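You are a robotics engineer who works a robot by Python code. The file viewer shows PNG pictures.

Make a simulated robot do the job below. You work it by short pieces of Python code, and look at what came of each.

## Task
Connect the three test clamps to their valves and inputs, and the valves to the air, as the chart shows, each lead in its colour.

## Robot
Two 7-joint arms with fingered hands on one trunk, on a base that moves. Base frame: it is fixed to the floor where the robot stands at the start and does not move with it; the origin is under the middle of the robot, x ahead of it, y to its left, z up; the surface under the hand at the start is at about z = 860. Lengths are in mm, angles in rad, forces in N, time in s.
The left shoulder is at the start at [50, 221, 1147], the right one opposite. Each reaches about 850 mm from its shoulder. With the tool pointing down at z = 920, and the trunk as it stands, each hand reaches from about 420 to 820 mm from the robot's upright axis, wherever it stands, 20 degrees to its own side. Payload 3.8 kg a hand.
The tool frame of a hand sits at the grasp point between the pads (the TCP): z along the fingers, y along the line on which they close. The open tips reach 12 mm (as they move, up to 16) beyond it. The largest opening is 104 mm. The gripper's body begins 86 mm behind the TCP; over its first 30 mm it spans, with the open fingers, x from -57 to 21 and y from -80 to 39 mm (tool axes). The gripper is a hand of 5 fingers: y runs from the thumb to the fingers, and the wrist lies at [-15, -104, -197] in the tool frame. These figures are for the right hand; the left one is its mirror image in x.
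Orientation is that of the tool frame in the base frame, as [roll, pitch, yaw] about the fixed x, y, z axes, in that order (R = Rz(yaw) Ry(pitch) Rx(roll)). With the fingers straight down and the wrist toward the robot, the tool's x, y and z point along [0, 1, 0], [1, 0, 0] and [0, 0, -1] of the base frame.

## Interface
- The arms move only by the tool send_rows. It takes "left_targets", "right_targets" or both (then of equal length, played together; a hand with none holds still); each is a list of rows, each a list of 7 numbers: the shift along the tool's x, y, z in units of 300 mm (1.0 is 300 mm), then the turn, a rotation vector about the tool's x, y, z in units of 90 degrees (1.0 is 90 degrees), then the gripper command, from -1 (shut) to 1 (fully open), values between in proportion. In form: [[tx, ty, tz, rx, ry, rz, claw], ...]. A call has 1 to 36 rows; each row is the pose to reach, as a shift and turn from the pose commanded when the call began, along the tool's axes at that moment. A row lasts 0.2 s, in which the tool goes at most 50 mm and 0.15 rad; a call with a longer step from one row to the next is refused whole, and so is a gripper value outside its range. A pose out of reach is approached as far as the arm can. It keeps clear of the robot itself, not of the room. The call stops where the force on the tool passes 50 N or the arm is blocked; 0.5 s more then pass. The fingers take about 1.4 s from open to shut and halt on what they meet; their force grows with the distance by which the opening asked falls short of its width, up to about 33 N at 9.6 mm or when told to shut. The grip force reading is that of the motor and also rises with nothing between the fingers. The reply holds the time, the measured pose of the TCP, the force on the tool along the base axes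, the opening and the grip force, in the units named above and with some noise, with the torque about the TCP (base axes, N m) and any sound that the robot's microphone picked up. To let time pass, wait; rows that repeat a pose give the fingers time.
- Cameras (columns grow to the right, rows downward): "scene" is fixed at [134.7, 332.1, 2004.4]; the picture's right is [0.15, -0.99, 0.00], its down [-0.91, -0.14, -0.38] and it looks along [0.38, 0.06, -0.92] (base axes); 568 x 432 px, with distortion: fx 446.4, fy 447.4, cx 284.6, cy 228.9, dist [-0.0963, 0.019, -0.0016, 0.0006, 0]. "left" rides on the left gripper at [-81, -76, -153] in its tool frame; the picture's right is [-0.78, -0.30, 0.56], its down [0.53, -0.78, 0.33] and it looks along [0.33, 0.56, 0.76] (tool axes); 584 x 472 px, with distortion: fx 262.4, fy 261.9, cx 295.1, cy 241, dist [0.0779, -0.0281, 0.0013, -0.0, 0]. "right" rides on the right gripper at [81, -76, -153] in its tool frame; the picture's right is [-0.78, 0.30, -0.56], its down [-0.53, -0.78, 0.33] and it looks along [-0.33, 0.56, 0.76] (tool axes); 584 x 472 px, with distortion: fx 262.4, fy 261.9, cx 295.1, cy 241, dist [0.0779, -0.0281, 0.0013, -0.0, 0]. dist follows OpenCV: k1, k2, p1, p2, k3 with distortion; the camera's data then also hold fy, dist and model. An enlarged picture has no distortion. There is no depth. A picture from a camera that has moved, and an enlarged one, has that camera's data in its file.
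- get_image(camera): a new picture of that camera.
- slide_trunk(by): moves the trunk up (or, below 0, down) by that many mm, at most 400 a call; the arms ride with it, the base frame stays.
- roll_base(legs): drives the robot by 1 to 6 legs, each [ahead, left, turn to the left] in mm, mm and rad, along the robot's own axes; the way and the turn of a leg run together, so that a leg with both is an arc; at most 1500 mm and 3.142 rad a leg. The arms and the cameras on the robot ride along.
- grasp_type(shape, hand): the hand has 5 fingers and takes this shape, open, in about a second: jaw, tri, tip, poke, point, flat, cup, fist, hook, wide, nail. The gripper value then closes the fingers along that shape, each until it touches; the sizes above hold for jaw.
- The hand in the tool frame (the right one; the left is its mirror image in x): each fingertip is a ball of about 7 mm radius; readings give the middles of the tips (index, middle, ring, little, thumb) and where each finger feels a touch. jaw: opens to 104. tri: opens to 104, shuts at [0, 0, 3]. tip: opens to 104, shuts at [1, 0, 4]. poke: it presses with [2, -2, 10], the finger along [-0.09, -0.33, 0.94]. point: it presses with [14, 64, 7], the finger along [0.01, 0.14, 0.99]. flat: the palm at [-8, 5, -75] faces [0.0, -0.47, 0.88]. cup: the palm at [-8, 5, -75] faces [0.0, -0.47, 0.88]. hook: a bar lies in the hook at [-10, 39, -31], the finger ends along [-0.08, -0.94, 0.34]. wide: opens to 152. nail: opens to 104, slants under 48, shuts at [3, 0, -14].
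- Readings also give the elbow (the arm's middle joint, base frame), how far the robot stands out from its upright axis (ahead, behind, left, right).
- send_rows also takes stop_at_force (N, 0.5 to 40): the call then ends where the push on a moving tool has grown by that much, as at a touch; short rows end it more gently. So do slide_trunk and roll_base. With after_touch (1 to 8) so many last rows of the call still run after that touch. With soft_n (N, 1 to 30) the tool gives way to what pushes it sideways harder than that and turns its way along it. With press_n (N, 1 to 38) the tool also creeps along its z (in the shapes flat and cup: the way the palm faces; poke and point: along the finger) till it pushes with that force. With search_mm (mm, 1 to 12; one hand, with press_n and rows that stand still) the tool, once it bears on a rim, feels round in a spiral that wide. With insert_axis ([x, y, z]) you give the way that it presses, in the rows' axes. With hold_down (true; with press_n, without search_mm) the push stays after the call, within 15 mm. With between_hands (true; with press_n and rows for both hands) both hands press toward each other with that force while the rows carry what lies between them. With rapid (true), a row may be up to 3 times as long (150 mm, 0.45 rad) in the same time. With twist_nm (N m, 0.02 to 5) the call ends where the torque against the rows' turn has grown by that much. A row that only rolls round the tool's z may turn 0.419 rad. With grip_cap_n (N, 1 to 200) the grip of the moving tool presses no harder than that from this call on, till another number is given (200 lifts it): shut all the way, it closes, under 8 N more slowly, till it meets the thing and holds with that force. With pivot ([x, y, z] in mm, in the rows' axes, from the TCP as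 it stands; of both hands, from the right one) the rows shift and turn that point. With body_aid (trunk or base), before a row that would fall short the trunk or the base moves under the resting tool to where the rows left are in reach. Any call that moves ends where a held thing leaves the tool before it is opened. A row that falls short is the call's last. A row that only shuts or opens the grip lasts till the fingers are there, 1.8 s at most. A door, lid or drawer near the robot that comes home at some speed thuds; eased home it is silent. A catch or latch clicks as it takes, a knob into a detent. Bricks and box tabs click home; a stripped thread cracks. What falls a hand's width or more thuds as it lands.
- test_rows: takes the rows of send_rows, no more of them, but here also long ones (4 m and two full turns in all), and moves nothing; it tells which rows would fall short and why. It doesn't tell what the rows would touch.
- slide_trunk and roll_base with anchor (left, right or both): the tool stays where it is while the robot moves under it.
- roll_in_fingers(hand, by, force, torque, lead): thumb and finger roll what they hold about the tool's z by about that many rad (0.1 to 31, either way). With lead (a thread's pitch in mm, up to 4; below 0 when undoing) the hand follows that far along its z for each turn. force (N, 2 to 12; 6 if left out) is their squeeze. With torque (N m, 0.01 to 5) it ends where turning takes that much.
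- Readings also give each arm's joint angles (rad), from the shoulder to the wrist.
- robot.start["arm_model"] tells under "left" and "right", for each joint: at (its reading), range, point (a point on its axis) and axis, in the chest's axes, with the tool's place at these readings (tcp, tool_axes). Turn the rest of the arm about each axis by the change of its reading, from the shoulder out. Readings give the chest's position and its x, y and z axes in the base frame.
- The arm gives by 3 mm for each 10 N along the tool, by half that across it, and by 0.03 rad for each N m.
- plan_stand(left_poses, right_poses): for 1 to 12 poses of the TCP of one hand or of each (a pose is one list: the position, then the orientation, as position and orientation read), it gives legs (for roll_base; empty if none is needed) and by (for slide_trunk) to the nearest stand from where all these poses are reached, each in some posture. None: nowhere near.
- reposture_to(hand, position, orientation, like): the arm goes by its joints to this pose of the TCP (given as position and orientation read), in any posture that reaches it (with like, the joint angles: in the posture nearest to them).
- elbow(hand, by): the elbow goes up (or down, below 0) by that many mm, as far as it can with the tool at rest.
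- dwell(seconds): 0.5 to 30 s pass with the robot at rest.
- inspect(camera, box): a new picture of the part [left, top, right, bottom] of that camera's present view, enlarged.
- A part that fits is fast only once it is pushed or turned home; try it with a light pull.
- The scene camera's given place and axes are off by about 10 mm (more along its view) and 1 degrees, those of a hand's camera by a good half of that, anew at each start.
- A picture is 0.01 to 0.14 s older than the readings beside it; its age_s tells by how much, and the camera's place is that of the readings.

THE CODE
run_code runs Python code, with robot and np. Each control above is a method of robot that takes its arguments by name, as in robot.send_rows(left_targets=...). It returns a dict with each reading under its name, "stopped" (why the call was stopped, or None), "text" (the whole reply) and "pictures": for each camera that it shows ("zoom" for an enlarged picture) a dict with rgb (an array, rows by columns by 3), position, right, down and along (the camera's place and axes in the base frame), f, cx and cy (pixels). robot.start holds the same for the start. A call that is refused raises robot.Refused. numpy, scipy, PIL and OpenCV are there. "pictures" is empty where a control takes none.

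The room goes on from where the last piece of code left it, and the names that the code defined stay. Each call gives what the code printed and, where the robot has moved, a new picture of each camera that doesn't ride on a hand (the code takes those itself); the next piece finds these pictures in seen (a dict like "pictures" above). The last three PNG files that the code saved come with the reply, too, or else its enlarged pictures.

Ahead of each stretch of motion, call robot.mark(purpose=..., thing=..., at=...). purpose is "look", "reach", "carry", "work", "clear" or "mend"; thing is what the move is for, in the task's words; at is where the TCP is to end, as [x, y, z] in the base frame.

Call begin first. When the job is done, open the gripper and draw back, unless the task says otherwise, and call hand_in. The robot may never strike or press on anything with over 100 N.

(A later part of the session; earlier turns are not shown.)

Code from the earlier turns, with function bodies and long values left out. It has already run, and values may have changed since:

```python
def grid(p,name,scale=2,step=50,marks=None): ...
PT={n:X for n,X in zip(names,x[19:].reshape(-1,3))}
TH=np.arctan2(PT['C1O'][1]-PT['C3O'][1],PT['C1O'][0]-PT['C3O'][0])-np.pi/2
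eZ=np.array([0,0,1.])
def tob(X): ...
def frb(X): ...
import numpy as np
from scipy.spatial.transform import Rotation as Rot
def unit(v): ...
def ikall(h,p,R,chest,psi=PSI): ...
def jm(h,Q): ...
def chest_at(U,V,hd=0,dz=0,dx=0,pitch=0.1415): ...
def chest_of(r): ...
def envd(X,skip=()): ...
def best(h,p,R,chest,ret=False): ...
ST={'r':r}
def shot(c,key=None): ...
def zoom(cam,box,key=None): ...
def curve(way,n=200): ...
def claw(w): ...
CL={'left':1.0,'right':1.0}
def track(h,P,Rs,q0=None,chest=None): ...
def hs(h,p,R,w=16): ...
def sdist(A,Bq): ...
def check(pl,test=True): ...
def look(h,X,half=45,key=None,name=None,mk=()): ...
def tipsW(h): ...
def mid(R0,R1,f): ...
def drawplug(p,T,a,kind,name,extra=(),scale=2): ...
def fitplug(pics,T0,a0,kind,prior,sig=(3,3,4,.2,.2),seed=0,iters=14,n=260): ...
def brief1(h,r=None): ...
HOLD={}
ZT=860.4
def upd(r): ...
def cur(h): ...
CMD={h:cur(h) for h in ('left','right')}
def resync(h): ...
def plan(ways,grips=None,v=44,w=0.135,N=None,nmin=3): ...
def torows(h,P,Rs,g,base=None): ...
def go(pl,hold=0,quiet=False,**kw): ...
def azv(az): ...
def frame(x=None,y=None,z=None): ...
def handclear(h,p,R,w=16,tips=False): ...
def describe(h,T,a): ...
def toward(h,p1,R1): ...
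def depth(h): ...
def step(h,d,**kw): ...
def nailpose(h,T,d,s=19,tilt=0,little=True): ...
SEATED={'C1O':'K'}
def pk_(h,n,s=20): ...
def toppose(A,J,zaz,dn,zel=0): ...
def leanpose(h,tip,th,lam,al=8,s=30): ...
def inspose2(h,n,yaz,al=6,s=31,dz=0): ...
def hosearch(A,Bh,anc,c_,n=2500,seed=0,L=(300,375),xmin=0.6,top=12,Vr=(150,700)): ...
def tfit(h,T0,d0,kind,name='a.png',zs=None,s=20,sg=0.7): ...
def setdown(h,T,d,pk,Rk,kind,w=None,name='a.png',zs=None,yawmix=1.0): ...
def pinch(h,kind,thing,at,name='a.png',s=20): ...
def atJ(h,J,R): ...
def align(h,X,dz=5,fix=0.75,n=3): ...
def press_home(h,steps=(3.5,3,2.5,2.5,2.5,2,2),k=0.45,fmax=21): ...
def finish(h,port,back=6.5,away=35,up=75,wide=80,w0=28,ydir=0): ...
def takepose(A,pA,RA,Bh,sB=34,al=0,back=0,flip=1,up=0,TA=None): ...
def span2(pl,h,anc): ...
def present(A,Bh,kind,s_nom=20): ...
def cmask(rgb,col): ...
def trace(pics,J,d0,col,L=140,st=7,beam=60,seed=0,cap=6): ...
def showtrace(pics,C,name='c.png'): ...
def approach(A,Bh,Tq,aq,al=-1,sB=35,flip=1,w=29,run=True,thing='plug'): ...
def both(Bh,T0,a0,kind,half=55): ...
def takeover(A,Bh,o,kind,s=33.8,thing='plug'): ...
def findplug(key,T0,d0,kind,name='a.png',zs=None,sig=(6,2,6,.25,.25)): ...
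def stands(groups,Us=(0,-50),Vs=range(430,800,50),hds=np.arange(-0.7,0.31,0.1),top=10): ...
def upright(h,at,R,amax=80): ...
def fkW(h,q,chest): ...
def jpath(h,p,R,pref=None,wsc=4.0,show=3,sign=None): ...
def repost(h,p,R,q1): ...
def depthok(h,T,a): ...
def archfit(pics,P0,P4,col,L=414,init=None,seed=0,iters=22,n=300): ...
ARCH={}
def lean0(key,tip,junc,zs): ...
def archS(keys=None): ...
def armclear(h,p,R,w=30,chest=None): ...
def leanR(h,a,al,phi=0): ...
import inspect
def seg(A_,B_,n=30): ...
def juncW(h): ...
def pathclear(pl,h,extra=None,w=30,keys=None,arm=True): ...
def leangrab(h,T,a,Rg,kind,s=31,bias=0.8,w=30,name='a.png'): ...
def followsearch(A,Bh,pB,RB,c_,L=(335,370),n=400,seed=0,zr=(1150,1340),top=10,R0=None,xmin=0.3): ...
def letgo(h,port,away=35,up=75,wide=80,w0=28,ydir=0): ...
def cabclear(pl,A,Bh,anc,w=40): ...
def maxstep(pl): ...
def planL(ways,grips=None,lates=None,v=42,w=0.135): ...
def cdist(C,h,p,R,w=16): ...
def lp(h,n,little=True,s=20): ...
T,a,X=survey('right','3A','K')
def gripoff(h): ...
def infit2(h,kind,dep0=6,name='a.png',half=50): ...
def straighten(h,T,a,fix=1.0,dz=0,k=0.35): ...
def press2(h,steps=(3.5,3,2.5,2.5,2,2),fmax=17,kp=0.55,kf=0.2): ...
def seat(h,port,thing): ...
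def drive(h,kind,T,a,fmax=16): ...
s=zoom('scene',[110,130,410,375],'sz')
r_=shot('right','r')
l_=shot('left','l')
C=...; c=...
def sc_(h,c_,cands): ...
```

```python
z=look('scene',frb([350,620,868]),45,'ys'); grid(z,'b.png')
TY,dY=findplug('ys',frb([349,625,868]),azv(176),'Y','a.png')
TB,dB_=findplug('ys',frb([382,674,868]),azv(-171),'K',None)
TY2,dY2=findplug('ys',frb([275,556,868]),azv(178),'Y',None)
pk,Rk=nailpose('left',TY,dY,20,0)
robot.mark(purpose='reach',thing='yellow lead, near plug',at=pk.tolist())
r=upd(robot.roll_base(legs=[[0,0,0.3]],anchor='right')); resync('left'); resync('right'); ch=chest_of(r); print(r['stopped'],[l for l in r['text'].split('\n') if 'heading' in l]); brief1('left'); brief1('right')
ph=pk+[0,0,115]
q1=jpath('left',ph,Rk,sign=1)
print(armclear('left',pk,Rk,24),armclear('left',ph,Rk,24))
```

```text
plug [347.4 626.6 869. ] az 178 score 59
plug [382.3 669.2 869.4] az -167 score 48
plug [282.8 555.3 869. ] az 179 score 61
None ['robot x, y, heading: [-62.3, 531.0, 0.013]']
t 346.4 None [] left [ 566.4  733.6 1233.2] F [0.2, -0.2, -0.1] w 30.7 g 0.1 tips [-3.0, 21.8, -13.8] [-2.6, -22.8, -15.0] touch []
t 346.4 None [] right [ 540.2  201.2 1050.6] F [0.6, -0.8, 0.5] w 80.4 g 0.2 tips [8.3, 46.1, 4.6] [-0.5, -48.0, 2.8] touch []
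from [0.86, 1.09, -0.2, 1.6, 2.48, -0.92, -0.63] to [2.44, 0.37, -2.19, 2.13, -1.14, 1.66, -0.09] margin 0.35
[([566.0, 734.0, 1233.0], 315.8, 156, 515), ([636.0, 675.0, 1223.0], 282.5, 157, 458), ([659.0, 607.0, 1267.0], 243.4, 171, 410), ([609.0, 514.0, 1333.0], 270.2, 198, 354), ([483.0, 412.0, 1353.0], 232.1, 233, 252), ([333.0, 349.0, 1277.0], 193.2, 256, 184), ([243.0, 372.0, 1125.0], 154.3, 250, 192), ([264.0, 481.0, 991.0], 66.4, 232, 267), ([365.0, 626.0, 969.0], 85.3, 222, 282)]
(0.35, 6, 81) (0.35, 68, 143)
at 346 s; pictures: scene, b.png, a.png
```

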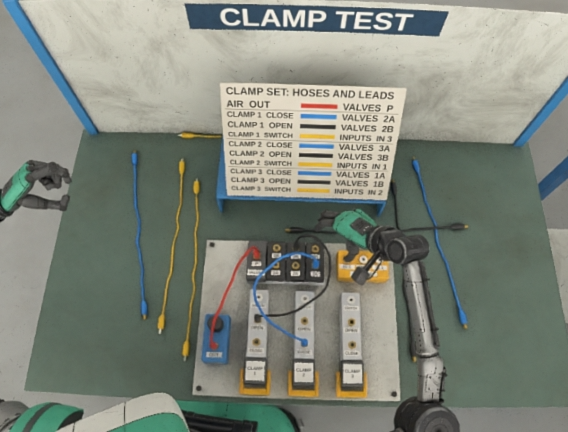

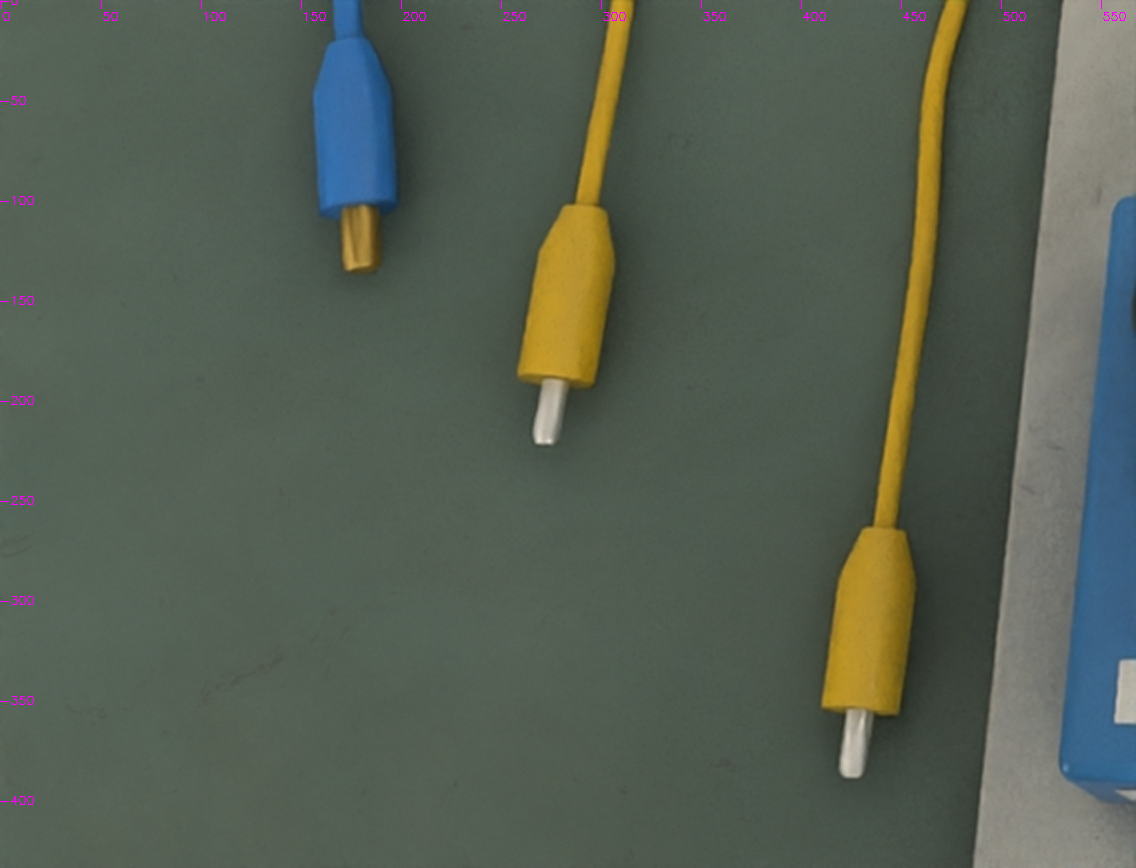

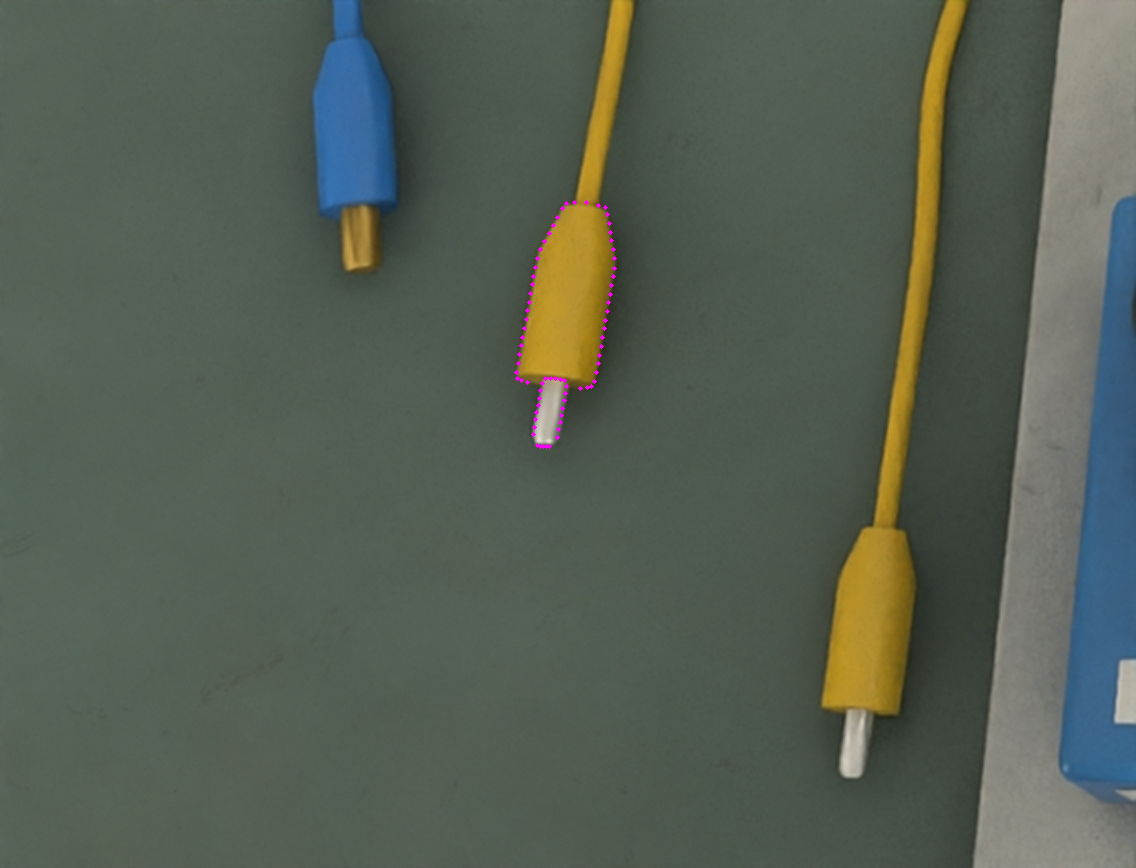

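```python
def jscan(h,cands,sign,Sx=None):
    chest=chest_of(ST['r']); q0=np.array(ST['r'][h+'_joint angles']); AS=archS(); p0=cur(h)[0]; out=[]
    for lab,p,R in cands:
        Q,E,ps,Wr=ikall(h,p,R,chest,np.radians(np.arange(-180,180,6.)))
        if len(Q)==0: continue
        sc=np.minimum(jm(h,Q),(envd(E)[0].min(1)-55)/100); c=((Q-q0)**2).sum(1)*0.15+4*np.maximum(0,0.8-sc)**2+10*(Q[:,5]*sign<0); q1=Q[c.argmin()]
        cl=[];ar=[];dev=[];zz=[];ln=0;pp0=p0
        for f in np.linspace(0,1,13):
            pp,RR=fkW(h,q0+(q1-q0)*f,chest); cl.append(handclear(h,pp,RR,30,True)[0]); ar.append(sdist(hs(h,pp,RR,30),AS)); t=np.clip((pp-p0)@(p-p0)/((p-p0)@(p-p0)),0,1); dev.append(np.linalg.norm(pp-p0-t*(p-p0))); zz.append(pp[2]); ln+=np.linalg.norm(pp-pp0); pp0=pp
        out.append((round(ln),lab,round(float(sc[c.argmin()]),2),round(min(cl)),round(min(ar)),round(max(dev)),round(min(zz)),q1.round(1).tolist()))
    out.sort(key=lambda x:x[0])
    for o_ in out[:12]: print(o_)
    return out
cands=[]
for pos in ([420,720,1100],[450,760,1130],[400,680,1080],[480,800,1180],[400,700,1150]):
    for y in (0,30,60,88):
        cands.append(((pos,y),frb(pos),frame(z=-eZ,y=azv(y))))
o_=jscan('left',cands,1)
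```

```text
(935, ([450, 760, 1130], 0), 0.28, 276, 268, 239, 1130, [0.4, 2.2, 0.2, 2.2, -1.3, 1.0, -2.3])
(943, ([420, 720, 1100], 0), 0.12, 246, 220, 219, 1100, [0.4, 2.4, 0.2, 2.4, -1.3, 0.9, -2.1])
(969, ([480, 800, 1180], 0), 0.51, 288, 326, 282, 1180, [0.2, 2.1, 0.4, 2.0, -1.3, 1.2, -2.4])
(970, ([400, 680, 1080], 0), 0.04, 222, 179, 215, 1080, [0.3, 2.5, 0.3, 2.5, -1.3, 0.8, -1.9])
(983, ([450, 760, 1130], 30), 0.28, 276, 245, 245, 1130, [0.1, 2.3, 0.4, 2.2, -1.4, 1.3, -1.6])
(995, ([420, 720, 1100], 30), 0.15, 239, 201, 229, 1100, [0.1, 2.4, 0.5, 2.3, -1.4, 1.3, -1.5])
(1003, ([400, 700, 1150], 0), 0.18, 283, 225, 268, 1150, [0.4, 2.3, 0.4, 2.3, -1.1, 1.1, -2.1])
(1007, ([480, 800, 1180], 30), 0.45, 293, 301, 284, 1180, [-0.0, 2.1, 0.6, 2.0, -1.5, 1.5, -1.8])
(1025, ([450, 760, 1130], 60), 0.23, 262, 237, 256, 1128, [-0.2, 2.3, 0.7, 2.1, -1.4, 1.7, -1.1])
(1025, ([400, 680, 1080], 30), 0.12, 203, 163, 225, 1080, [-0.1, 2.4, 0.7, 2.4, -1.4, 1.4, -1.3])
(1026, ([480, 800, 1180], 60), 0.24, 292, 298, 292, 1174, [-0.1, 2.3, 0.7, 1.9, -1.4, 1.8, -1.4])
(1031, ([480, 800, 1180], 88), 0.05, 288, 312, 307, 1173, [-0.2, 2.5, 0.6, 1.7, -1.2, 1.9, -1.0])
at 346 s; pictures: none, as the robot has not moved
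```

```python
def planfrom(h,start,ways,N=24):
    P,Rs=curve([start]+ways,N+1); return P[1:],Rs[1:]
def qof(h,p,R,sign,c_=None,sh=1):
    c_=c_ or chest_of(ST['r']); Q,E,ps,Wr=ikall(h,p,R,c_,np.radians(np.arange(-180,180,3.))); sc=jm(h,Q)-10*(Q[:,5]*sign<0)-10*(Q[:,0]*sh<0); return Q[sc.argmax()]
qp=qof('left',pk,Rk,1); print(qp.round(2))
for J,zaz,dn,zel in (([470,600,1318],-40,-65,-30),([470,600,1318],-70,-65,-40),([470,600,1318],-90,-50,-50),([470,600,1318],-90,-30,-60),([470,600,1318],-120,-60,-50)):
    pT,RT=toppose('left',J,zaz,dn,zel)
    P,Rs=planfrom('left',(pk,Rk),[(pk+[0,0,120],Rk),((pk+pT)/2+[0,60,80],mid(Rk,RT,0.5)),(pT,RT)],30); Q,info=track('left',P,Rs,qp)
    print(J,zaz,dn,zel,round(Rot.from_matrix(Rk.T@RT).magnitude(),2),info,None if Q is None else Q[[9,19,-1]].round(1).tolist())
```

```text
[ 2.   0.4 -2.2  2.1 -1.5  1.6  0.1]
[470, 600, 1318] -40 -65 -30 2.95 (1.29, 0.14, 87) [[2.7, 0.5, -2.3, 1.8, -0.7, 1.8, -0.2], [2.6, 0.9, -2.2, 1.4, -0.2, 1.8, 0.5], [2.6, 1.1, -1.9, 1.8, -0.4, 0.8, 1.6]]
[470, 600, 1318] -70 -65 -40 2.47 ('noik', 15) None
[470, 600, 1318] -90 -50 -50 2.36 ('noik', 13) None
[470, 600, 1318] -90 -30 -60 2.67 ('noik', 13) None
[470, 600, 1318] -120 -60 -50 1.72 ('noik', 14) None
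at 346 s; pictures: none, as the robot has not moved
```

```python
def bestS(h,p,R,chest,sign=-1,j7=None):
    Q,E,ps,W_=ikall(h,p,R,chest)
    if len(Q)==0: return -1,None
    cp,cR=chest; Ec=(E-cp)@cR; Wc=cR.T@(W_-cp); sc=np.minimum(jm(h,Q),Q[:,3]-0.35)
    for t in (0,0.33,0.66,1):
        X_=E*(1-t)+W_*t; sc=np.minimum(sc,(envd(X_)[0].min(1)-55)/100); Xc=Ec*(1-t)+Wc*t; q=np.stack([Xc[:,0]-130,abs(Xc[:,1])-150],1)
        sc=np.minimum(sc,(np.linalg.norm(np.maximum(q,0),axis=1)+np.minimum(q.max(1),0)-55)/100)
    sc=sc-10*(Q[:,5]*sign<0)-(0 if j7 is None else 10*(Q[:,6]*j7<0)); i=sc.argmax(); return round(float(max(sc[i],-1)),2),Q[i]
print(np.round(ST['r']['right_joint angles'],2), [l for l in ST['r']['text'].split('\n') if 'chest' in l or 'trunk' in l])
pkB,RkB=nailpose('left',TB,dB_,20,0)
for U in (0,-60,-120):
  for V,hd in ((529,-0.1),(600,-0.2),(529,0.2)):
    for dz in (0,100,200):
        c_=chest_at(U,V,hd,dz)
        a1=bestS('left',pk,Rk,c_,-1,1); a2=bestS('left',pk,Rk,c_,-1,-1); b1=bestS('left',pkB,RkB,c_,-1,1); b2=bestS('left',pkB,RkB,c_,-1,-1)
        print(U,V,hd,dz,'Y1 j7+',a1[0],'j7-',a2[0],'BV',b1[0],b2[0],'lean',round(float(best('right',*leanpose('right',[500,680,863],75,25,4),c_)),2),'IN1',round(float(best('right',*inspose2('right','IN1',40,0),c_)),2))
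P,Rs=planfrom('left',cur('left'),[(frb([450,700,1100]),frame(z=-eZ,y=azv(-30))),(frb([400,650,1020]),frame(z=-eZ,y=azv(30))),(pk+[0,0,60],Rk)],30); Q,info=track('left',P,Rs); print(info); print(Q[::3].round(1))
```

```text
[ 1.4  1.1 -1.   1.5  1.9 -1.2 -0.5] ['trunk travel left (down, up): [-229.0, 227.0]', 'chest position: [-54.7, 527.9, 1156.3]', 'chest axes: [[0.9906, 0.015, -0.1357], [-0.0151, 0.9999, 0.0], [0.1357, 0.0021, 0.9907]]']
0 529 -0.1 0 Y1 j7+ -1.0 j7- -1.0 BV -1.0 -1.0 lean 0.46 IN1 0.96
0 529 -0.1 100 Y1 j7+ -1.0 j7- -1.0 BV -1.0 -1.0 lean 0.44 IN1 1.06
0 529 -0.1 200 Y1 j7+ 0.05 j7- -1.0 BV 0.03 -1.0 lean 0.38 IN1 0.89
0 600 -0.2 0 Y1 j7+ -1.0 j7- 0.05 BV -1.0 0.08 lean 0.57 IN1 0.77
0 600 -0.2 100 Y1 j7+ -1.0 j7- 0.04 BV -1.0 0.06 lean 0.56 IN1 0.71
0 600 -0.2 200 Y1 j7+ -0.48 j7- 0.02 BV -0.61 0.02 lean 0.5 IN1 0.49
0 529 0.2 0 Y1 j7+ 0.12 j7- -1.0 BV 0.1 -1.0 lean 0.61 IN1 0.82
0 529 0.2 100 Y1 j7+ 0.04 j7- -1.0 BV 0.03 -1.0 lean 0.7 IN1 0.87
0 529 0.2 200 Y1 j7+ 0.16 j7- -1.0 BV 0.14 -1.0 lean 0.73 IN1 1.02
-60 529 -0.1 0 Y1 j7+ 0.05 j7- -1.0 BV 0.03 -1.0 lean 0.4 IN1 0.77
-60 529 -0.1 100 Y1 j7+ 0.05 j7- -1.0 BV 0.01 -1.0 lean 0.36 IN1 0.71
-60 529 -0.1 200 Y1 j7+ 0.14 j7- -1.0 BV 0.14 -1.0 lean 0.26 IN1 0.49
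-60 600 -0.2 0 Y1 j7+ 0.03 j7- -1.0 BV -1.0 -1.0 lean 0.5 IN1 0.27
-60 600 -0.2 100 Y1 j7+ -1.0 j7- -1.0 BV -1.0 -1.0 lean 0.46 IN1 0.14
-60 600 -0.2 200 Y1 j7+ 0.08 j7- -1.0 BV 0.07 -1.0 lean 0.37 IN1 -1.0
-60 529 0.2 0 Y1 j7+ 0.22 j7- -1.0 BV 0.2 -1.0 lean 0.76 IN1 0.93
-60 529 0.2 100 Y1 j7+ 0.19 j7- -1.0 BV 0.17 -1.0 lean 0.77 IN1 1.03
-60 529 0.2 200 Y1 j7+ 0.28 j7- -1.0 BV 0.29 -1.0 lean 0.69 IN1 0.86
-120 529 -0.1 0 Y1 j7+ 0.17 j7- -1.0 BV 0.15 -1.0 lean 0.3 IN1 0.22
-120 529 -0.1 100 Y1 j7+ 0.16 j7- -1.0 BV 0.17 -1.0 lean 0.23 IN1 0.05
-120 529 -0.1 200 Y1 j7+ 0.26 j7- -1.0 BV 0.27 -1.0 lean -1.0 IN1 -1.0
-120 600 -0.2 0 Y1 j7+ 0.12 j7- -1.0 BV 0.08 -1.0 lean 0.38 IN1 -1.0
-120 600 -0.2 100 Y1 j7+ 0.1 j7- -1.0 BV 0.08 -1.0 lean 0.32 IN1 -1.0
-120 600 -0.2 200 Y1 j7+ 0.22 j7- -1.0 BV 0.21 -1.0 lean 0.16 IN1 -1.0
-120 529 0.2 0 Y1 j7+ 0.33 j7- -1.0 BV 0.31 -1.0 lean 0.77 IN1 0.75
-120 529 0.2 100 Y1 j7+ 0.31 j7- -1.0 BV 0.29 -1.0 lean 0.71 IN1 0.69
-120 529 0.2 200 Y1 j7+ 0.25 j7- -1.0 BV -1 -1 lean 0.59 IN1 0.46
(2.52, 0.06, 162)
[[ 0.8  1.2 -0.2  1.7  2.4 -0.9 -0.5]
 [ 1.   1.3 -0.4  1.9  2.  -1.1 -0.2]
 [ 1.3  1.3 -0.5  2.   1.7 -1.3  0.2]
 [ 1.5  1.3 -0.8  2.2  1.6 -1.4  0.4]
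 [ 1.7  1.3 -1.1  2.3  1.5 -1.4  0.7]
 [ 1.9  1.2 -1.4  2.4  1.3 -1.6  1.2]
 [ 2.1  1.  -1.7  2.4  1.3 -1.7  1.8]
 [ 2.4  0.8 -2.   2.4  1.5 -1.7  2.3]
 [ 2.6  0.5 -2.2  2.3  1.7 -1.5  2.6]
 [ 2.6  0.2 -2.4  2.2  2.  -1.3  2.9]]
at 346 s; pictures: none, as the robot has not moved
```

```python
pk2,Rk2=nailpose('left',TY2,dY2,20,0)
out=[]
for U in (-80,-120,-160):
  for V in (430,480,530,580):
    for hd in (0.1,0.2,0.3,0.4,0.5):
        c_=chest_at(U,V,hd)
        a1=bestS('left',pk,Rk,c_,-1,1)[0]
        if a1<0.25: continue
        b1=bestS('left',pkB,RkB,c_,-1,1)[0]; y2=bestS('left',pk2,Rk2,c_,-1,1)[0]
        f=lambda n,y: bestS('right',*inspose2('right',n,y,0),c_)[0]
        row=dict(Y1=a1,BV=b1,Y2=y2,lean=bestS('right',*leanpose('right',[500,690,863],75,25,4),c_)[0],C1S=f('C1S',60),C2S=f('C2S',50),C3S=f('C3S',45),C3C=f('C3C',50),A1=f('1A',60),IN1=f('IN1',40),IN2=f('IN2',50),IN3=f('IN3',20))
        out.append((min(v for k,v in row.items() if k!='Y2'),U,V,hd,row))
out.sort(key=lambda x:-x[0])
for o_ in out[:12]: print(o_)
```

```text
(0.34, -120, 430, 0.2, {'Y1': 0.4, 'BV': 0.36, 'Y2': 0.19, 'lean': 0.37, 'C1S': 0.7, 'C2S': 0.63, 'C3S': 0.71, 'C3C': 0.34, 'A1': 0.97, 'IN1': 0.99, 'IN2': 0.79, 'IN3': 1.0})
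(0.33, -120, 480, 0.2, {'Y1': 0.37, 'BV': 0.33, 'Y2': 0.17, 'lean': 0.56, 'C1S': 0.68, 'C2S': 0.67, 'C3S': 0.81, 'C3C': 0.45, 'A1': 0.95, 'IN1': 0.89, 'IN2': 0.63, 'IN3': 0.87})
(0.31, -120, 480, 0.3, {'Y1': 0.34, 'BV': 0.31, 'Y2': 0.2, 'lean': 0.72, 'C1S': 0.6, 'C2S': 0.59, 'C3S': 0.75, 'C3C': 0.41, 'A1': 0.97, 'IN1': 0.96, 'IN2': 0.74, 'IN3': 0.95})
(0.3, -120, 480, 0.1, {'Y1': 0.3, 'BV': 0.31, 'Y2': 0.15, 'lean': 0.4, 'C1S': 0.78, 'C2S': 0.75, 'C3S': 0.88, 'C3C': 0.5, 'A1': 0.93, 'IN1': 0.77, 'IN2': 0.49, 'IN3': 0.77})
(0.3, -120, 530, 0.2, {'Y1': 0.33, 'BV': 0.3, 'Y2': 0.14, 'lean': 0.74, 'C1S': 0.69, 'C2S': 0.73, 'C3S': 0.87, 'C3C': 0.58, 'A1': 0.92, 'IN1': 0.75, 'IN2': 0.4, 'IN3': 0.69})
(0.3, -160, 430, 0.3, {'Y1': 0.38, 'BV': 0.3, 'Y2': 0.32, 'lean': 0.47, 'C1S': 0.78, 'C2S': 0.72, 'C3S': 0.82, 'C3C': 0.43, 'A1': 0.95, 'IN1': 0.85, 'IN2': 0.62, 'IN3': 0.87})
(0.29, -80, 480, 0.3, {'Y1': 0.32, 'BV': 0.33, 'Y2': 0.12, 'lean': 0.73, 'C1S': 0.43, 'C2S': 0.44, 'C3S': 0.6, 'C3C': 0.29, 'A1': 0.8, 'IN1': 0.98, 'IN2': 0.82, 'IN3': 0.9})
(0.29, -120, 430, 0.3, {'Y1': 0.4, 'BV': 0.35, 'Y2': 0.24, 'lean': 0.54, 'C1S': 0.61, 'C2S': 0.55, 'C3S': 0.65, 'C3C': 0.29, 'A1': 0.99, 'IN1': 1.02, 'IN2': 0.85, 'IN3': 1.03})
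(0.27, -80, 480, 0.4, {'Y1': 0.29, 'BV': 0.27, 'Y2': 0.15, 'lean': 0.72, 'C1S': 0.36, 'C2S': 0.38, 'C3S': 0.54, 'C3C': 0.27, 'A1': 0.72, 'IN1': 0.83, 'IN2': 0.79, 'IN3': 0.74})
(0.27, -80, 530, 0.3, {'Y1': 0.27, 'BV': 0.28, 'Y2': 0.09, 'lean': 0.76, 'C1S': 0.45, 'C2S': 0.51, 'C3S': 0.64, 'C3C': 0.4, 'A1': 0.84, 'IN1': 0.9, 'IN2': 0.75, 'IN3': 0.91})
(0.27, -160, 430, 0.2, {'Y1': 0.41, 'BV': 0.35, 'Y2': 0.29, 'lean': 0.27, 'C1S': 0.88, 'C2S': 0.8, 'C3S': 0.89, 'C3C': 0.48, 'A1': 0.82, 'IN1': 0.73, 'IN2': 0.47, 'IN3': 0.77})
(0.26, -80, 480, 0.2, {'Y1': 0.26, 'BV': 0.26, 'Y2': 0.12, 'lean': 0.6, 'C1S': 0.51, 'C2S': 0.5, 'C3S': 0.65, 'C3C': 0.32, 'A1': 0.89, 'IN1': 1.0, 'IN2': 0.82, 'IN3': 1.03})
at 346 s; pictures: none, as the robot has not moved
```

```python
def basepose():
    l=[l for l in ST['r']['text'].split('\n') if l.startswith('robot x')][0]; x,y,t=eval(l.split(':')[1]); b=tob(np.array([x,y,0.])); return b[0],b[1],t-TH
def legto(U,V,hd):
    u,v,h0=basepose(); d=np.array([U-u,V-v]); c,s_=np.cos(h0),np.sin(h0); d=np.array([c*d[0]+s_*d[1],-s_*d[0]+c*d[1]]); t=hd-h0
    if abs(t)>1e-3: d=np.linalg.solve(np.array([[np.sin(t),-(1-np.cos(t))],[1-np.cos(t),np.sin(t)]])/t,d)
    return [float(d[0]),float(d[1]),float(t)]
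def roll(U,V,hd,anchor=None):
    r=upd(robot.roll_base(legs=[legto(U,V,hd)],**({'anchor':anchor} if anchor else {}))); resync('left'); resync('right'); print(r['stopped'],np.round(basepose(),2)); brief1('left'); brief1('right'); return chest_of(r)
print(basepose(),legto(-120,480,0.2))
robot.mark(purpose='reach',thing='yellow lead, near plug',at=pk.tolist())
ch=roll(-120,480,0.2,'right')
pl=planL({'left':[(frb([420,760,1120]),frame(z=-eZ,y=azv(-20))),(frb([385,665,990]),frame(z=-eZ,y=azv(55))),(pk+[0,0,32],Rk)]},{'left':claw(24)}); check(pl); pathclear(pl,'left',None,24,arm=False)
```

```text
(np.float64(2.4610743189972735), np.float64(534.6365430020627), np.float64(-0.10839509376792068)) [-125.3303268462624, -49.16679367391747, 0.3083950937679207]
None [-121.6  478.4    0.2]
t 350.0 None [] left [ 359.   837.  1233.8] F [0.3, -0.1, 0.8] w 30.7 g 0.1 tips [-3.0, 21.8, -13.8] [-2.6, -22.8, -15.0] touch []
t 350.0 None [] right [ 541.5  197.  1049.1] F [0.4, -0.2, 0.3] w 80.4 g 0.1 tips [8.3, 46.1, 4.6] [-0.5, -48.0, 2.8] touch []
left N 25 clear 24 (45.1, 'table', [-2.0, -43.0, -30.0]) track (1.14, 0.37, 129) [2.01, 0.08, -2.15, 1.46, 1.62, -1.64, 2.6]
arm-arm 24 304
every row is in reach
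left fingertips at the last pose, as now bent (base frame): [[288.0, 686.0, 901.0], [280.0, 660.0, 935.0], [264.0, 655.0, 942.0], [253.0, 652.0, 949.0], [292.0, 641.0, 902.0]]
[[418, 99], [412, 99], [403, 99], [391, 99], [379, 99], [367, 99], [355, 99], [341, 99], [324, 99], [299, 99], [270, 99], [243, 99], [220, 99], [199, 99], [179, 99], [161, 99], [144, 99], [128, 99], [113, 99], [98, 99], [86, 99], [64, 88], [36, 66], [21, 50], [16, 45]]
at 350 s; pictures: scene
```

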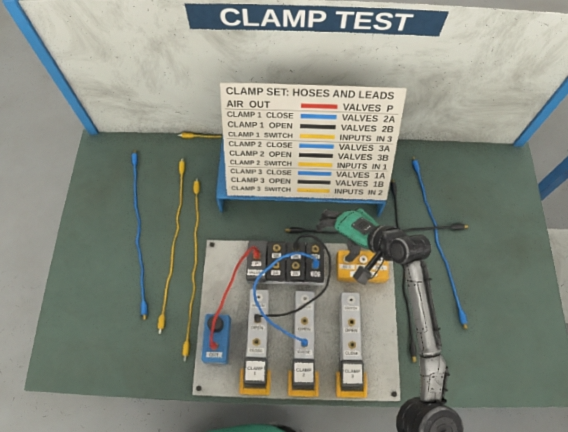

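```python
go(pl,hold=1)
print(np.round(ST['r']['left_joint angles'],2))
KIND='Y'
T,d,pk,Rk=tfit('left',TY,dY,'Y')
```

```text
["left joints allow a turn about the tool's z of: [5.061, -0.698]"]
err [-1.7  1.4 -2.3] 0.004 t 355.5 None [] left [365.9 624.5 888.4] F [-0.2, -0.2, 0.6] w 25.0 g 0.0 tips [-2.1, 19.6, -13.5] [-1.6, -20.0, -15.4] touch []
[ 1.8  0.2 -1.8  1.5  1.3 -1.9  2.6]
plug [348.  627.1 866.6] az 176 score 44 moved [ 0.6  0.4 -2.4]
left tip(tool) [19.   1.8 21.2] alpha -86.6 ay 2.0 s 23.0 off [-2.1  1.2 34.3] tip(bench) [348.  627.1 866.6] tilt 86.4
at 356 s; pictures: scene, a.png
```

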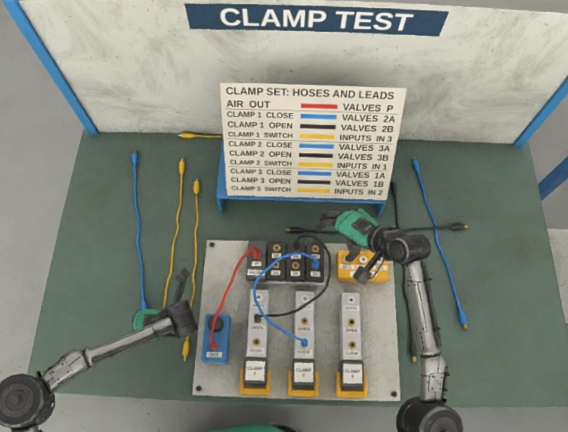

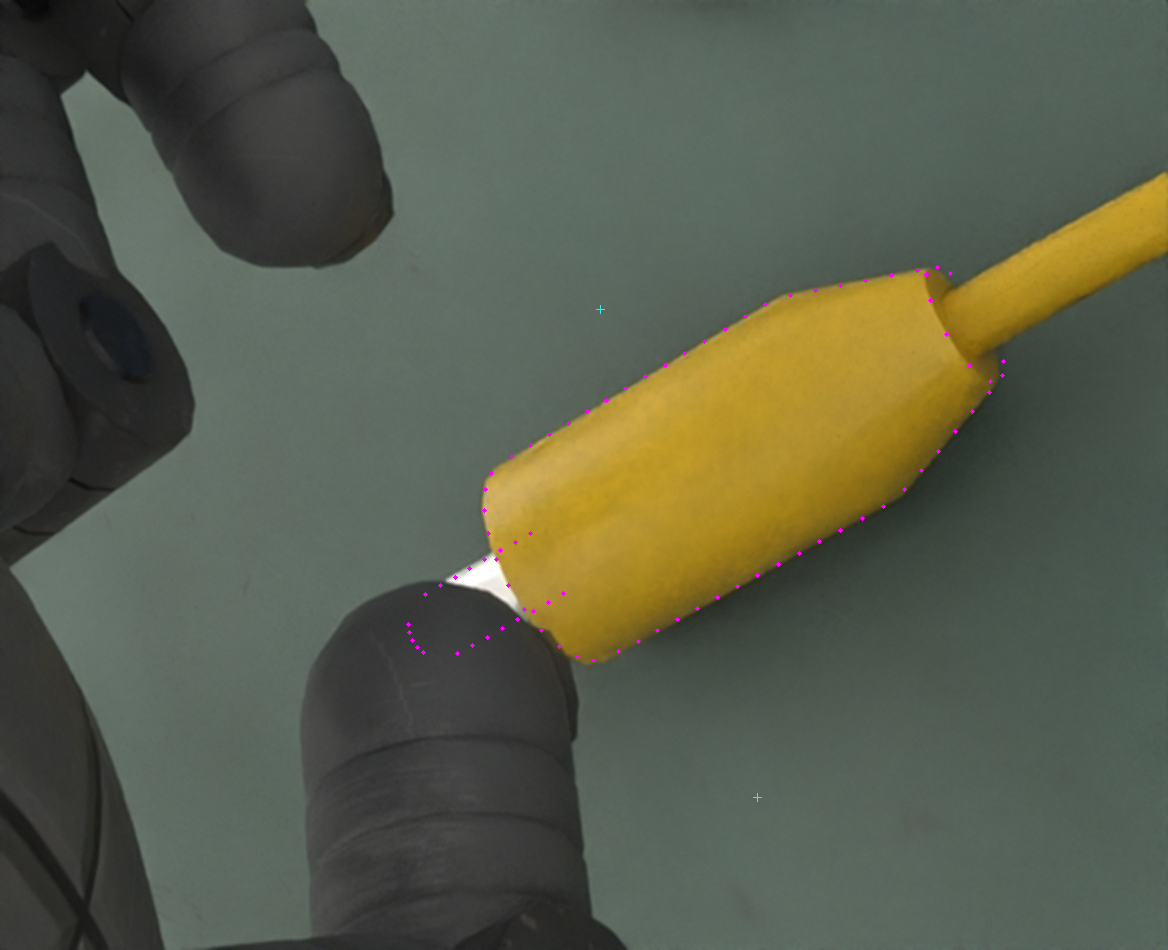

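```python
T,a=setdown('left',T,d,pk,Rk,'Y'); print(depthok('left',T,a),np.round(ST['r']['left_joint angles'],2))
```

```text
["left joints allow a turn about the tool's z of: [2.094, -0.698]"]
err [-0.6  3.6 -2.2] 0.003 t 356.7 None [] left [365.4 623.4 863. ] F [-0.6, 0.1, 0.6] w 25.0 g 0.1 tips [-2.1, 19.6, -13.5] [-1.6, -20.0, -15.4] touch []
t 357.9 None [] left [364.9 623.5 854.5] F [0.6, 0.0, 0.6] w 25.0 g 0.0 tips [-2.1, 19.6, -13.5] [-1.6, -20.0, -15.4] touch []
score 57 left tip(tool) [ 18.1   2.1 -11.6] alpha -89.1 ay -1.2 s 19.9 off [0.  2.7 2.5] tip(bench) [346.8 627.9 867.3] tilt 89.4
True [ 1.7  0.2 -1.8  1.5  1.2 -1.9  2.6]
at 358 s; pictures: scene, a.png
```

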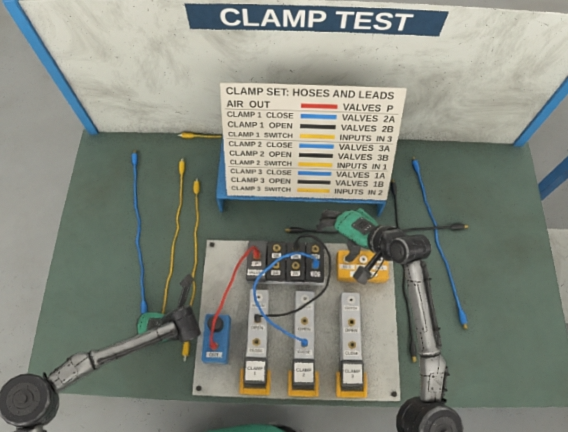

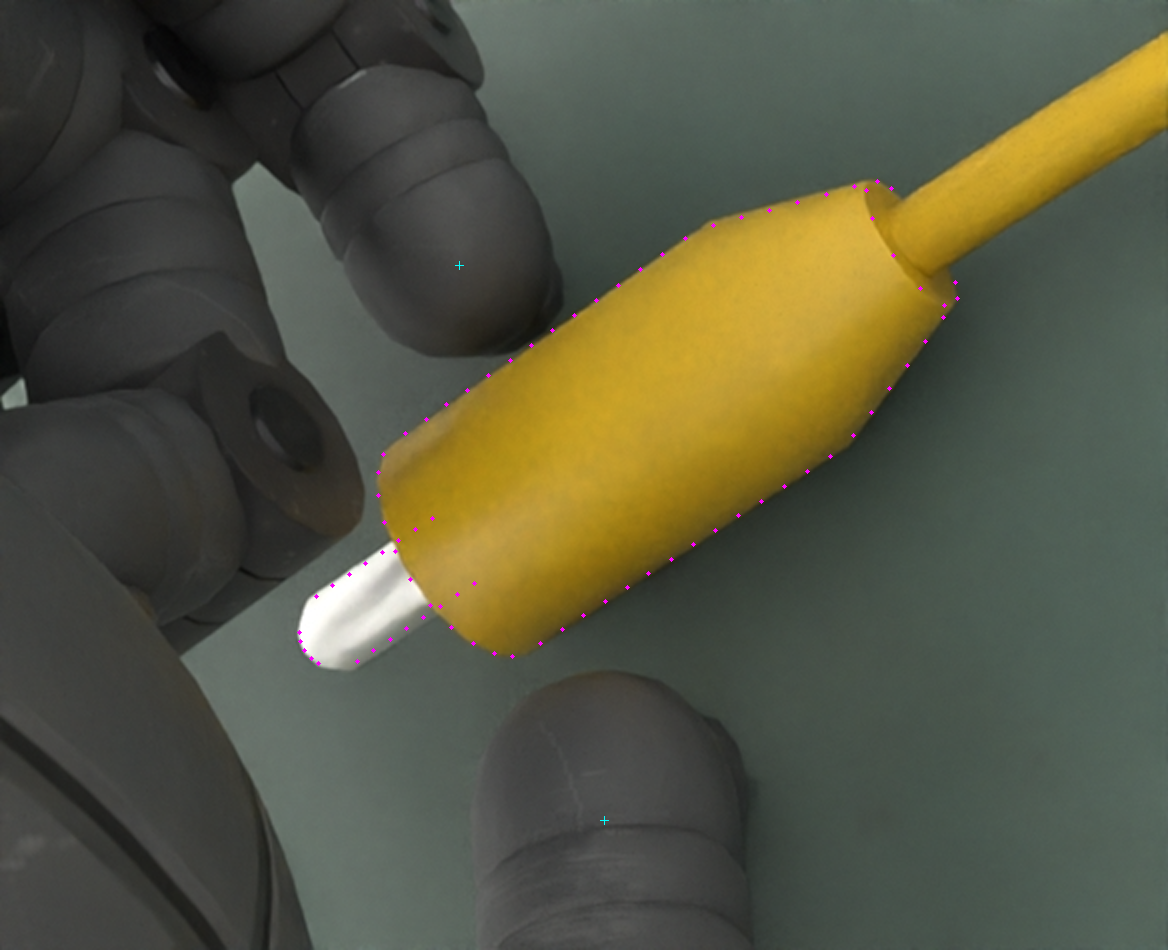

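```python
def setdown(h,T,d,pk,Rk,kind,w=None,name='a.png',zs=None,yawmix=1.0):
    zs=ZT+8 if zs is None else zs
    Rk=mid(cur(h)[1],Rk,yawmix); p=pk.copy(); p[2]=zs-11.5
    p1,R1=toward(h,p,Rk); p1[2]=p[2]; go(plan({h:[(p1,R1)]},{h:claw(w)} if w else None,v=16),quiet=True)
    for k in (4,3,3):
        r=upd(robot.send_rows(**{h+'_targets':[[0,0,0,0,0,0,CL[h]]]*k},press_n=4)); brief1(h); resync(h)
        if r[h+'_ft_force'][2]>1.8: break
    z=look(h,T-d*22,58,'tf'); T,a,sc,sd=fitplug([z],T,d,kind,lambda T,a:[(T[2]-a[2]*25-zs)/1.5,a[2]/0.08]); print('score %.0f'%sc,end=' '); describe(h,T,a)
    drawplug(z,T,a,kind,name,list(tipsW(h)[[0,4]])); return T,a
r=upd(robot.send_rows(left_targets=[[0,0,0,0,0,0,CL['left']]]*3,press_n=4)); brief1('left'); resync('left')
if r['left_ft_force'][2]>1.8:
    pinch('left','Y','yellow lead',frb([470,600,1340]))
```

```text
t 358.8 None [] left [365.6 624.1 852. ] F [-0.8, -0.3, 4.2] w 25.2 g 0.0 tips [-1.0, 19.1, -13.6] [-1.6, -20.0, -15.4] touch [[-5.5, 15.1, -7.1]]
t 359.5 None [] left [365.4 625.4 853.4] F [0.3, 2.4, 5.9] w 15.2 g 2.5 tips [-3.4, 12.7, -13.3] [-1.8, -15.2, -15.4] touch [[-6.2, 12.4, -8.2], [-2.4, -9.4, -13.4]]
["left joints allow a turn about the tool's z of: [5.061, -0.698]"]
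err [0.2 0.5 1. ] 0.004 t 360.6 None [] left [365.5 623.4 875.8] F [0.3, 0.5, 0.0] w 10.8 g 12.4 tips [-3.3, 12.2, -14.4] [-2.6, -13.6, -16.2] touch [[-3.1, 6.9, -14.6], [-1.1, -8.0, -15.1]]
   moved [-0.2 -0.5 23. ]
score 46 left tip(tool) [ 18.    1.2 -15.5] alpha -91.9 ay 1.1 s 21.0 off [-0.   1.5  0.5] tip(bench) [346.7 627.  891.8] tilt 92.3
at 361 s; pictures: scene, a.png
```

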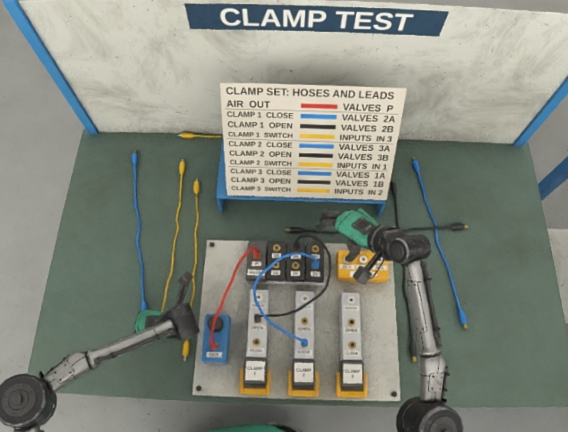

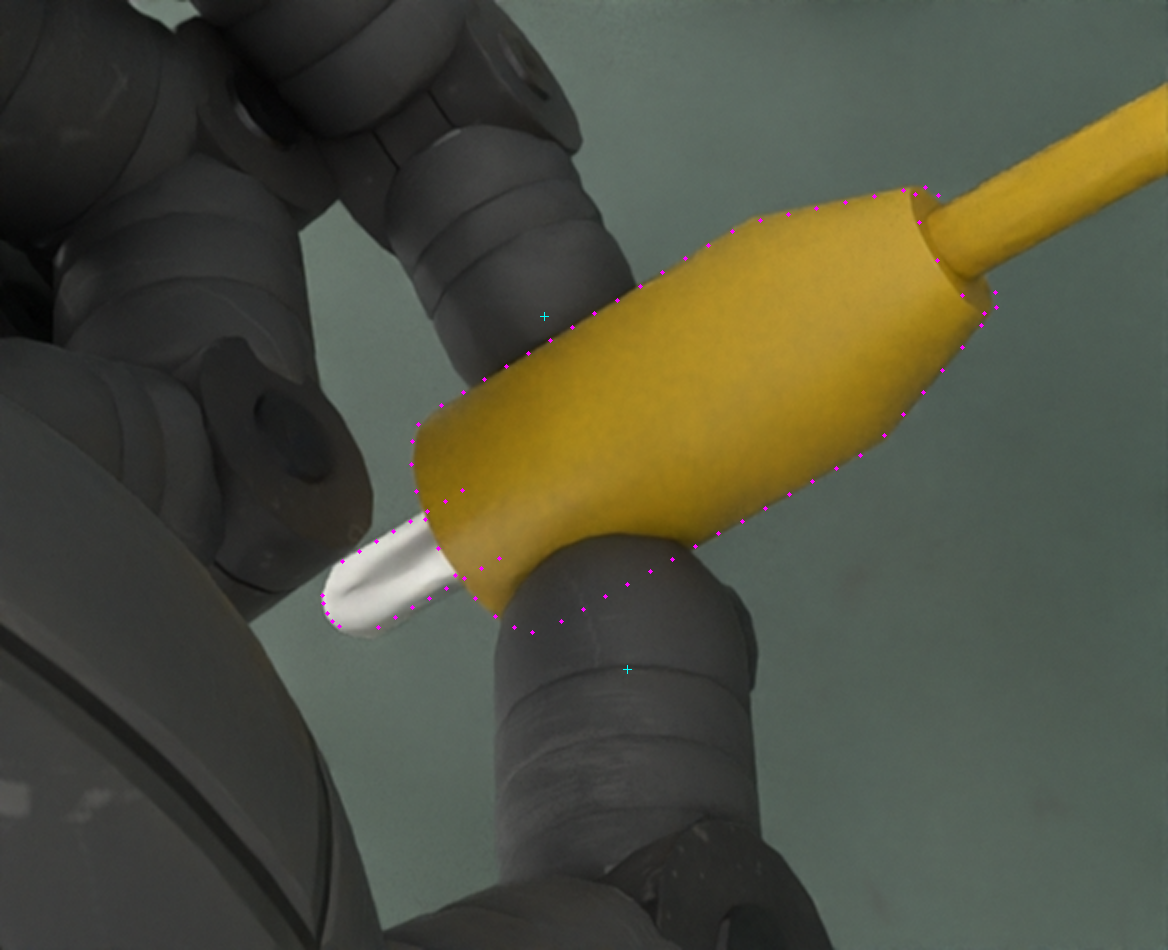

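```python
def dragsim(tip,Js,Ltot=457):
    t=np.array(tip,float); out=[]
    Js=np.array(Js); JJ=np.concatenate([seg(Js[i],Js[i+1],8) for i in range(len(Js)-1)])
    for J in JJ:
        h_=J[2]-863; dm=np.sqrt(max(Ltot**2+8**2*0-h_**2,0)); dm=min(dm,0.93*dm+12); v=t-J[:2]; l=np.linalg.norm(v)
        if l>dm: t=J[:2]+v/l*dm
        out.append(np.r_[t,np.degrees(np.arctan2(v[1],v[0])),l])
    return np.array(out)
def juncs(pl,h):
    Tt,at=HOLD[h]; return np.array([tob(x) for x in pl[h][0]+pl[h][1].apply(Tt-at*50)])
def liftplan(h,Js,Rs,extra=None,grips=None,lates=None,v=40):
    w={h:[atJ(h,J,R) for J,R in zip(Js,Rs)]}; w.update(extra or {}); return planL(w,grips,lates,v=v)
p0,R0=cur('left'); RT=toppose('left',[0,0,0],-35,-65,-30)[1]
R1=toppose('left',[0,0,0],75,-15,-75)[1]; R1=Rot.from_rotvec(azv(-45)*0).as_matrix()@frame(z=unit(-eZ+0.25*azv(0)),y=azv(45))
R2=frame(z=unit(-eZ+0.5*azv(-20)),y=azv(-25)); R3=mid(R2,RT,0.55)
Js=[[400,650,1000],[400,720,1150],[430,745,1260],[470,690,1303],[480,620,1312]]
pl=liftplan('left',Js,[R1,R2,R3,mid(R2,RT,0.9),RT]); check(pl)
Jb=juncs(pl,'left'); D=dragsim([862,624],Jb); print(D[::len(D)//10].round().tolist(),D[-1].round())
print([tob(R_@HOLD['left'][1]*10).round().tolist() for R_ in pl['left'][1].as_matrix()[::3]])
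```

```text
left N 29 clear 0 (41.1, 'table', [-2.0, -39.0, -30.0]) track (1.4, 0.16, 48) [1.86, 0.3, -0.79, 0.78, 2.11, -1.29, -1.72]
arm-arm 0 303
left hand would fall short: row 27 (row 27: the arm is stretched; short by 24.0 mm and 3.7 rad; another posture of the arm reaches the last pose; with body_aid the robot looks for a place from which the rows are in reach)
left fingertips at the last pose, as now bent (base frame): [[416.0, 669.0, 1336.0], [395.0, 701.0, 1360.0], [400.0, 710.0, 1375.0], [403.0, 715.0, 1386.0], [421.0, 693.0, 1328.0]]
[[833.0, 624.0, -0.0, 465.0], [829.0, 624.0, -2.0, 430.0], [817.0, 625.0, -4.0, 418.0], [800.0, 626.0, -6.0, 402.0], [778.0, 629.0, -9.0, 383.0], [749.0, 635.0, -13.0, 358.0], [709.0, 645.0, -15.0, 314.0], [666.0, 658.0, -18.0, 262.0], [626.0, 672.0, -21.0, 200.0], [594.0, 680.0, -5.0, 128.0], [553.0, 669.0, 32.0, 87.0]] [551. 667.  34.  86.]
[[-10.0, 1.0, 0.0], [-9.0, 4.0, -1.0], [-6.0, 8.0, -1.0], [-3.0, 9.0, -1.0], [1.0, 10.0, -0.0], [4.0, 9.0, 1.0], [7.0, 7.0, 3.0], [7.0, 5.0, 5.0], [7.0, 2.0, 7.0], [6.0, 1.0, 8.0]]
at 361 s; pictures: scene
```

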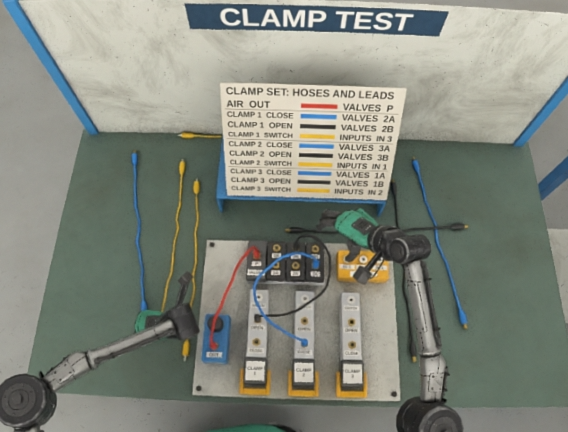

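```python
for J in ([410,610,1312],[340,740,1295],[430,400,1290],[430,330,1280]):
    row=[]
    for zaz in (10,-10,-30,-50):
        for dn,zel in ((-65,-30),(-65,-5),(-40,-30)):
            R=toppose('left',J,zaz,dn,zel)[1]; row.append((bestS('left',*atJ('left',J,R),ch)[0],zaz,dn,zel))
    row.sort(reverse=True); print(J,row[:6])
for tip in ([450,690,863],[500,690,863],[550,670,863]):
    print(tip,[(th,armclear('right',*leanpose('right',tip,th,25,4))) for th in (30,50,70,90)])
res=hosearch('left','right',PT['C2S']+[0,0,37],ch,n=1800,L=(335,368),xmin=0.6)
```

```text
[410, 610, 1312] [(0.92, -30, -40, -30), (0.89, -30, -65, -5), (0.87, -10, -65, -30), (0.87, -30, -65, -30), (0.79, -50, -40, -30), (0.7, 10, -65, -30)]
[340, 740, 1295] [(0.82, -30, -40, -30), (0.8, -30, -65, -5), (0.72, -10, -65, -30), (0.68, -30, -65, -30), (0.62, -50, -40, -30), (0.53, -10, -40, -30)]
[430, 400, 1290] [(0.78, -30, -40, -30), (0.77, -10, -65, -5), (0.75, -10, -40, -30), (0.75, -30, -65, -5), (0.69, -10, -65, -30), (0.65, 10, -65, -5)]
[430, 330, 1280] [(0.6, -30, -65, -5), (0.59, -30, -40, -30), (0.58, -10, -65, -5), (0.54, -10, -40, -30), (0.49, -10, -65, -30), (0.49, -30, -65, -30)]
[450, 690, 863] [(30, (0.17, 157, 68)), (50, (0.38, 148, 44)), (70, (0.56, 118, 35)), (90, (0.68, 78, 10))]
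[500, 690, 863] [(30, (0.05, 181, 79)), (50, (0.33, 166, 36)), (70, (0.51, 121, 19)), (90, (0.62, 87, -6))]
[550, 670, 863] [(30, (-1, None, None)), (50, (0.31, 157, 24)), (70, (0.5, 114, 7)), (90, (0.59, 86, -19))]
(0.96, 0.96, 1.02, [530.0, 570.0, 1110.0], 50.0, 20.0, 10.0, 1, 339, [0.6, -0.5, -0.6], 107, [-0.8, 0.9, 0.9])
(0.88, 0.88, 1.07, [530.0, 560.0, 1100.0], 30.0, 40.0, 0.0, 1, 338, [0.8, -0.6, -0.2], 107, [-1.2, 0.9, 1.6])
(0.88, 0.88, 0.95, [490.0, 560.0, 1170.0], 40.0, 30.0, 0.0, 1, 365, [0.8, -0.5, -0.2], 107, [-1.2, 1.0, 1.4])
(0.85, 0.91, 0.85, [490.0, 550.0, 1150.0], 20.0, 50.0, -20.0, 1, 358, [0.9, -0.4, 0.2], 107, [-1.0, 1.1, 1.6])
(0.85, 0.85, 1.02, [510.0, 560.0, 1150.0], 50.0, 30.0, 10.0, 1, 353, [0.8, -0.5, -0.3], 107, [-0.8, 1.0, 1.2])
(0.83, 0.83, 0.87, [470.0, 570.0, 1150.0], 40.0, 40.0, -20.0, 1, 364, [1.0, -0.3, -0.0], 107, [-0.8, 1.1, 1.2])
(0.83, 0.83, 0.9, [480.0, 490.0, 1220.0], 40.0, 50.0, 20.0, 1, 360, [0.7, -0.7, 0.3], 107, [-0.9, 1.1, 1.8])
(0.83, 0.83, 0.91, [500.0, 500.0, 1210.0], 20.0, 40.0, -10.0, 1, 360, [0.9, -0.4, 0.2], 107, [-1.2, 1.1, 1.7])
(0.8, 0.92, 0.8, [530.0, 530.0, 1180.0], 60.0, 30.0, 30.0, 1, 352, [0.7, -0.6, -0.3], 107, [-0.8, 1.2, 1.3])
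(0.76, 0.83, 0.76, [460.0, 510.0, 1210.0], 10.0, 40.0, -30.0, 1, 367, [0.9, -0.3, 0.4], 107, [1.9, -1.2, -1.4])
(0.76, 0.79, 0.76, [560.0, 560.0, 1090.0], 40.0, 40.0, 0.0, 1, 339, [0.8, -0.4, -0.3], 107, [1.9, -1.2, -1.9])
(0.75, 0.87, 0.75, [540.0, 580.0, 1070.0], 20.0, 60.0, 0.0, 1, 355, [0.7, -0.7, 0.1], 107, [1.7, -1.2, -1.2])
at 361 s; pictures: none, as the robot has not moved
```

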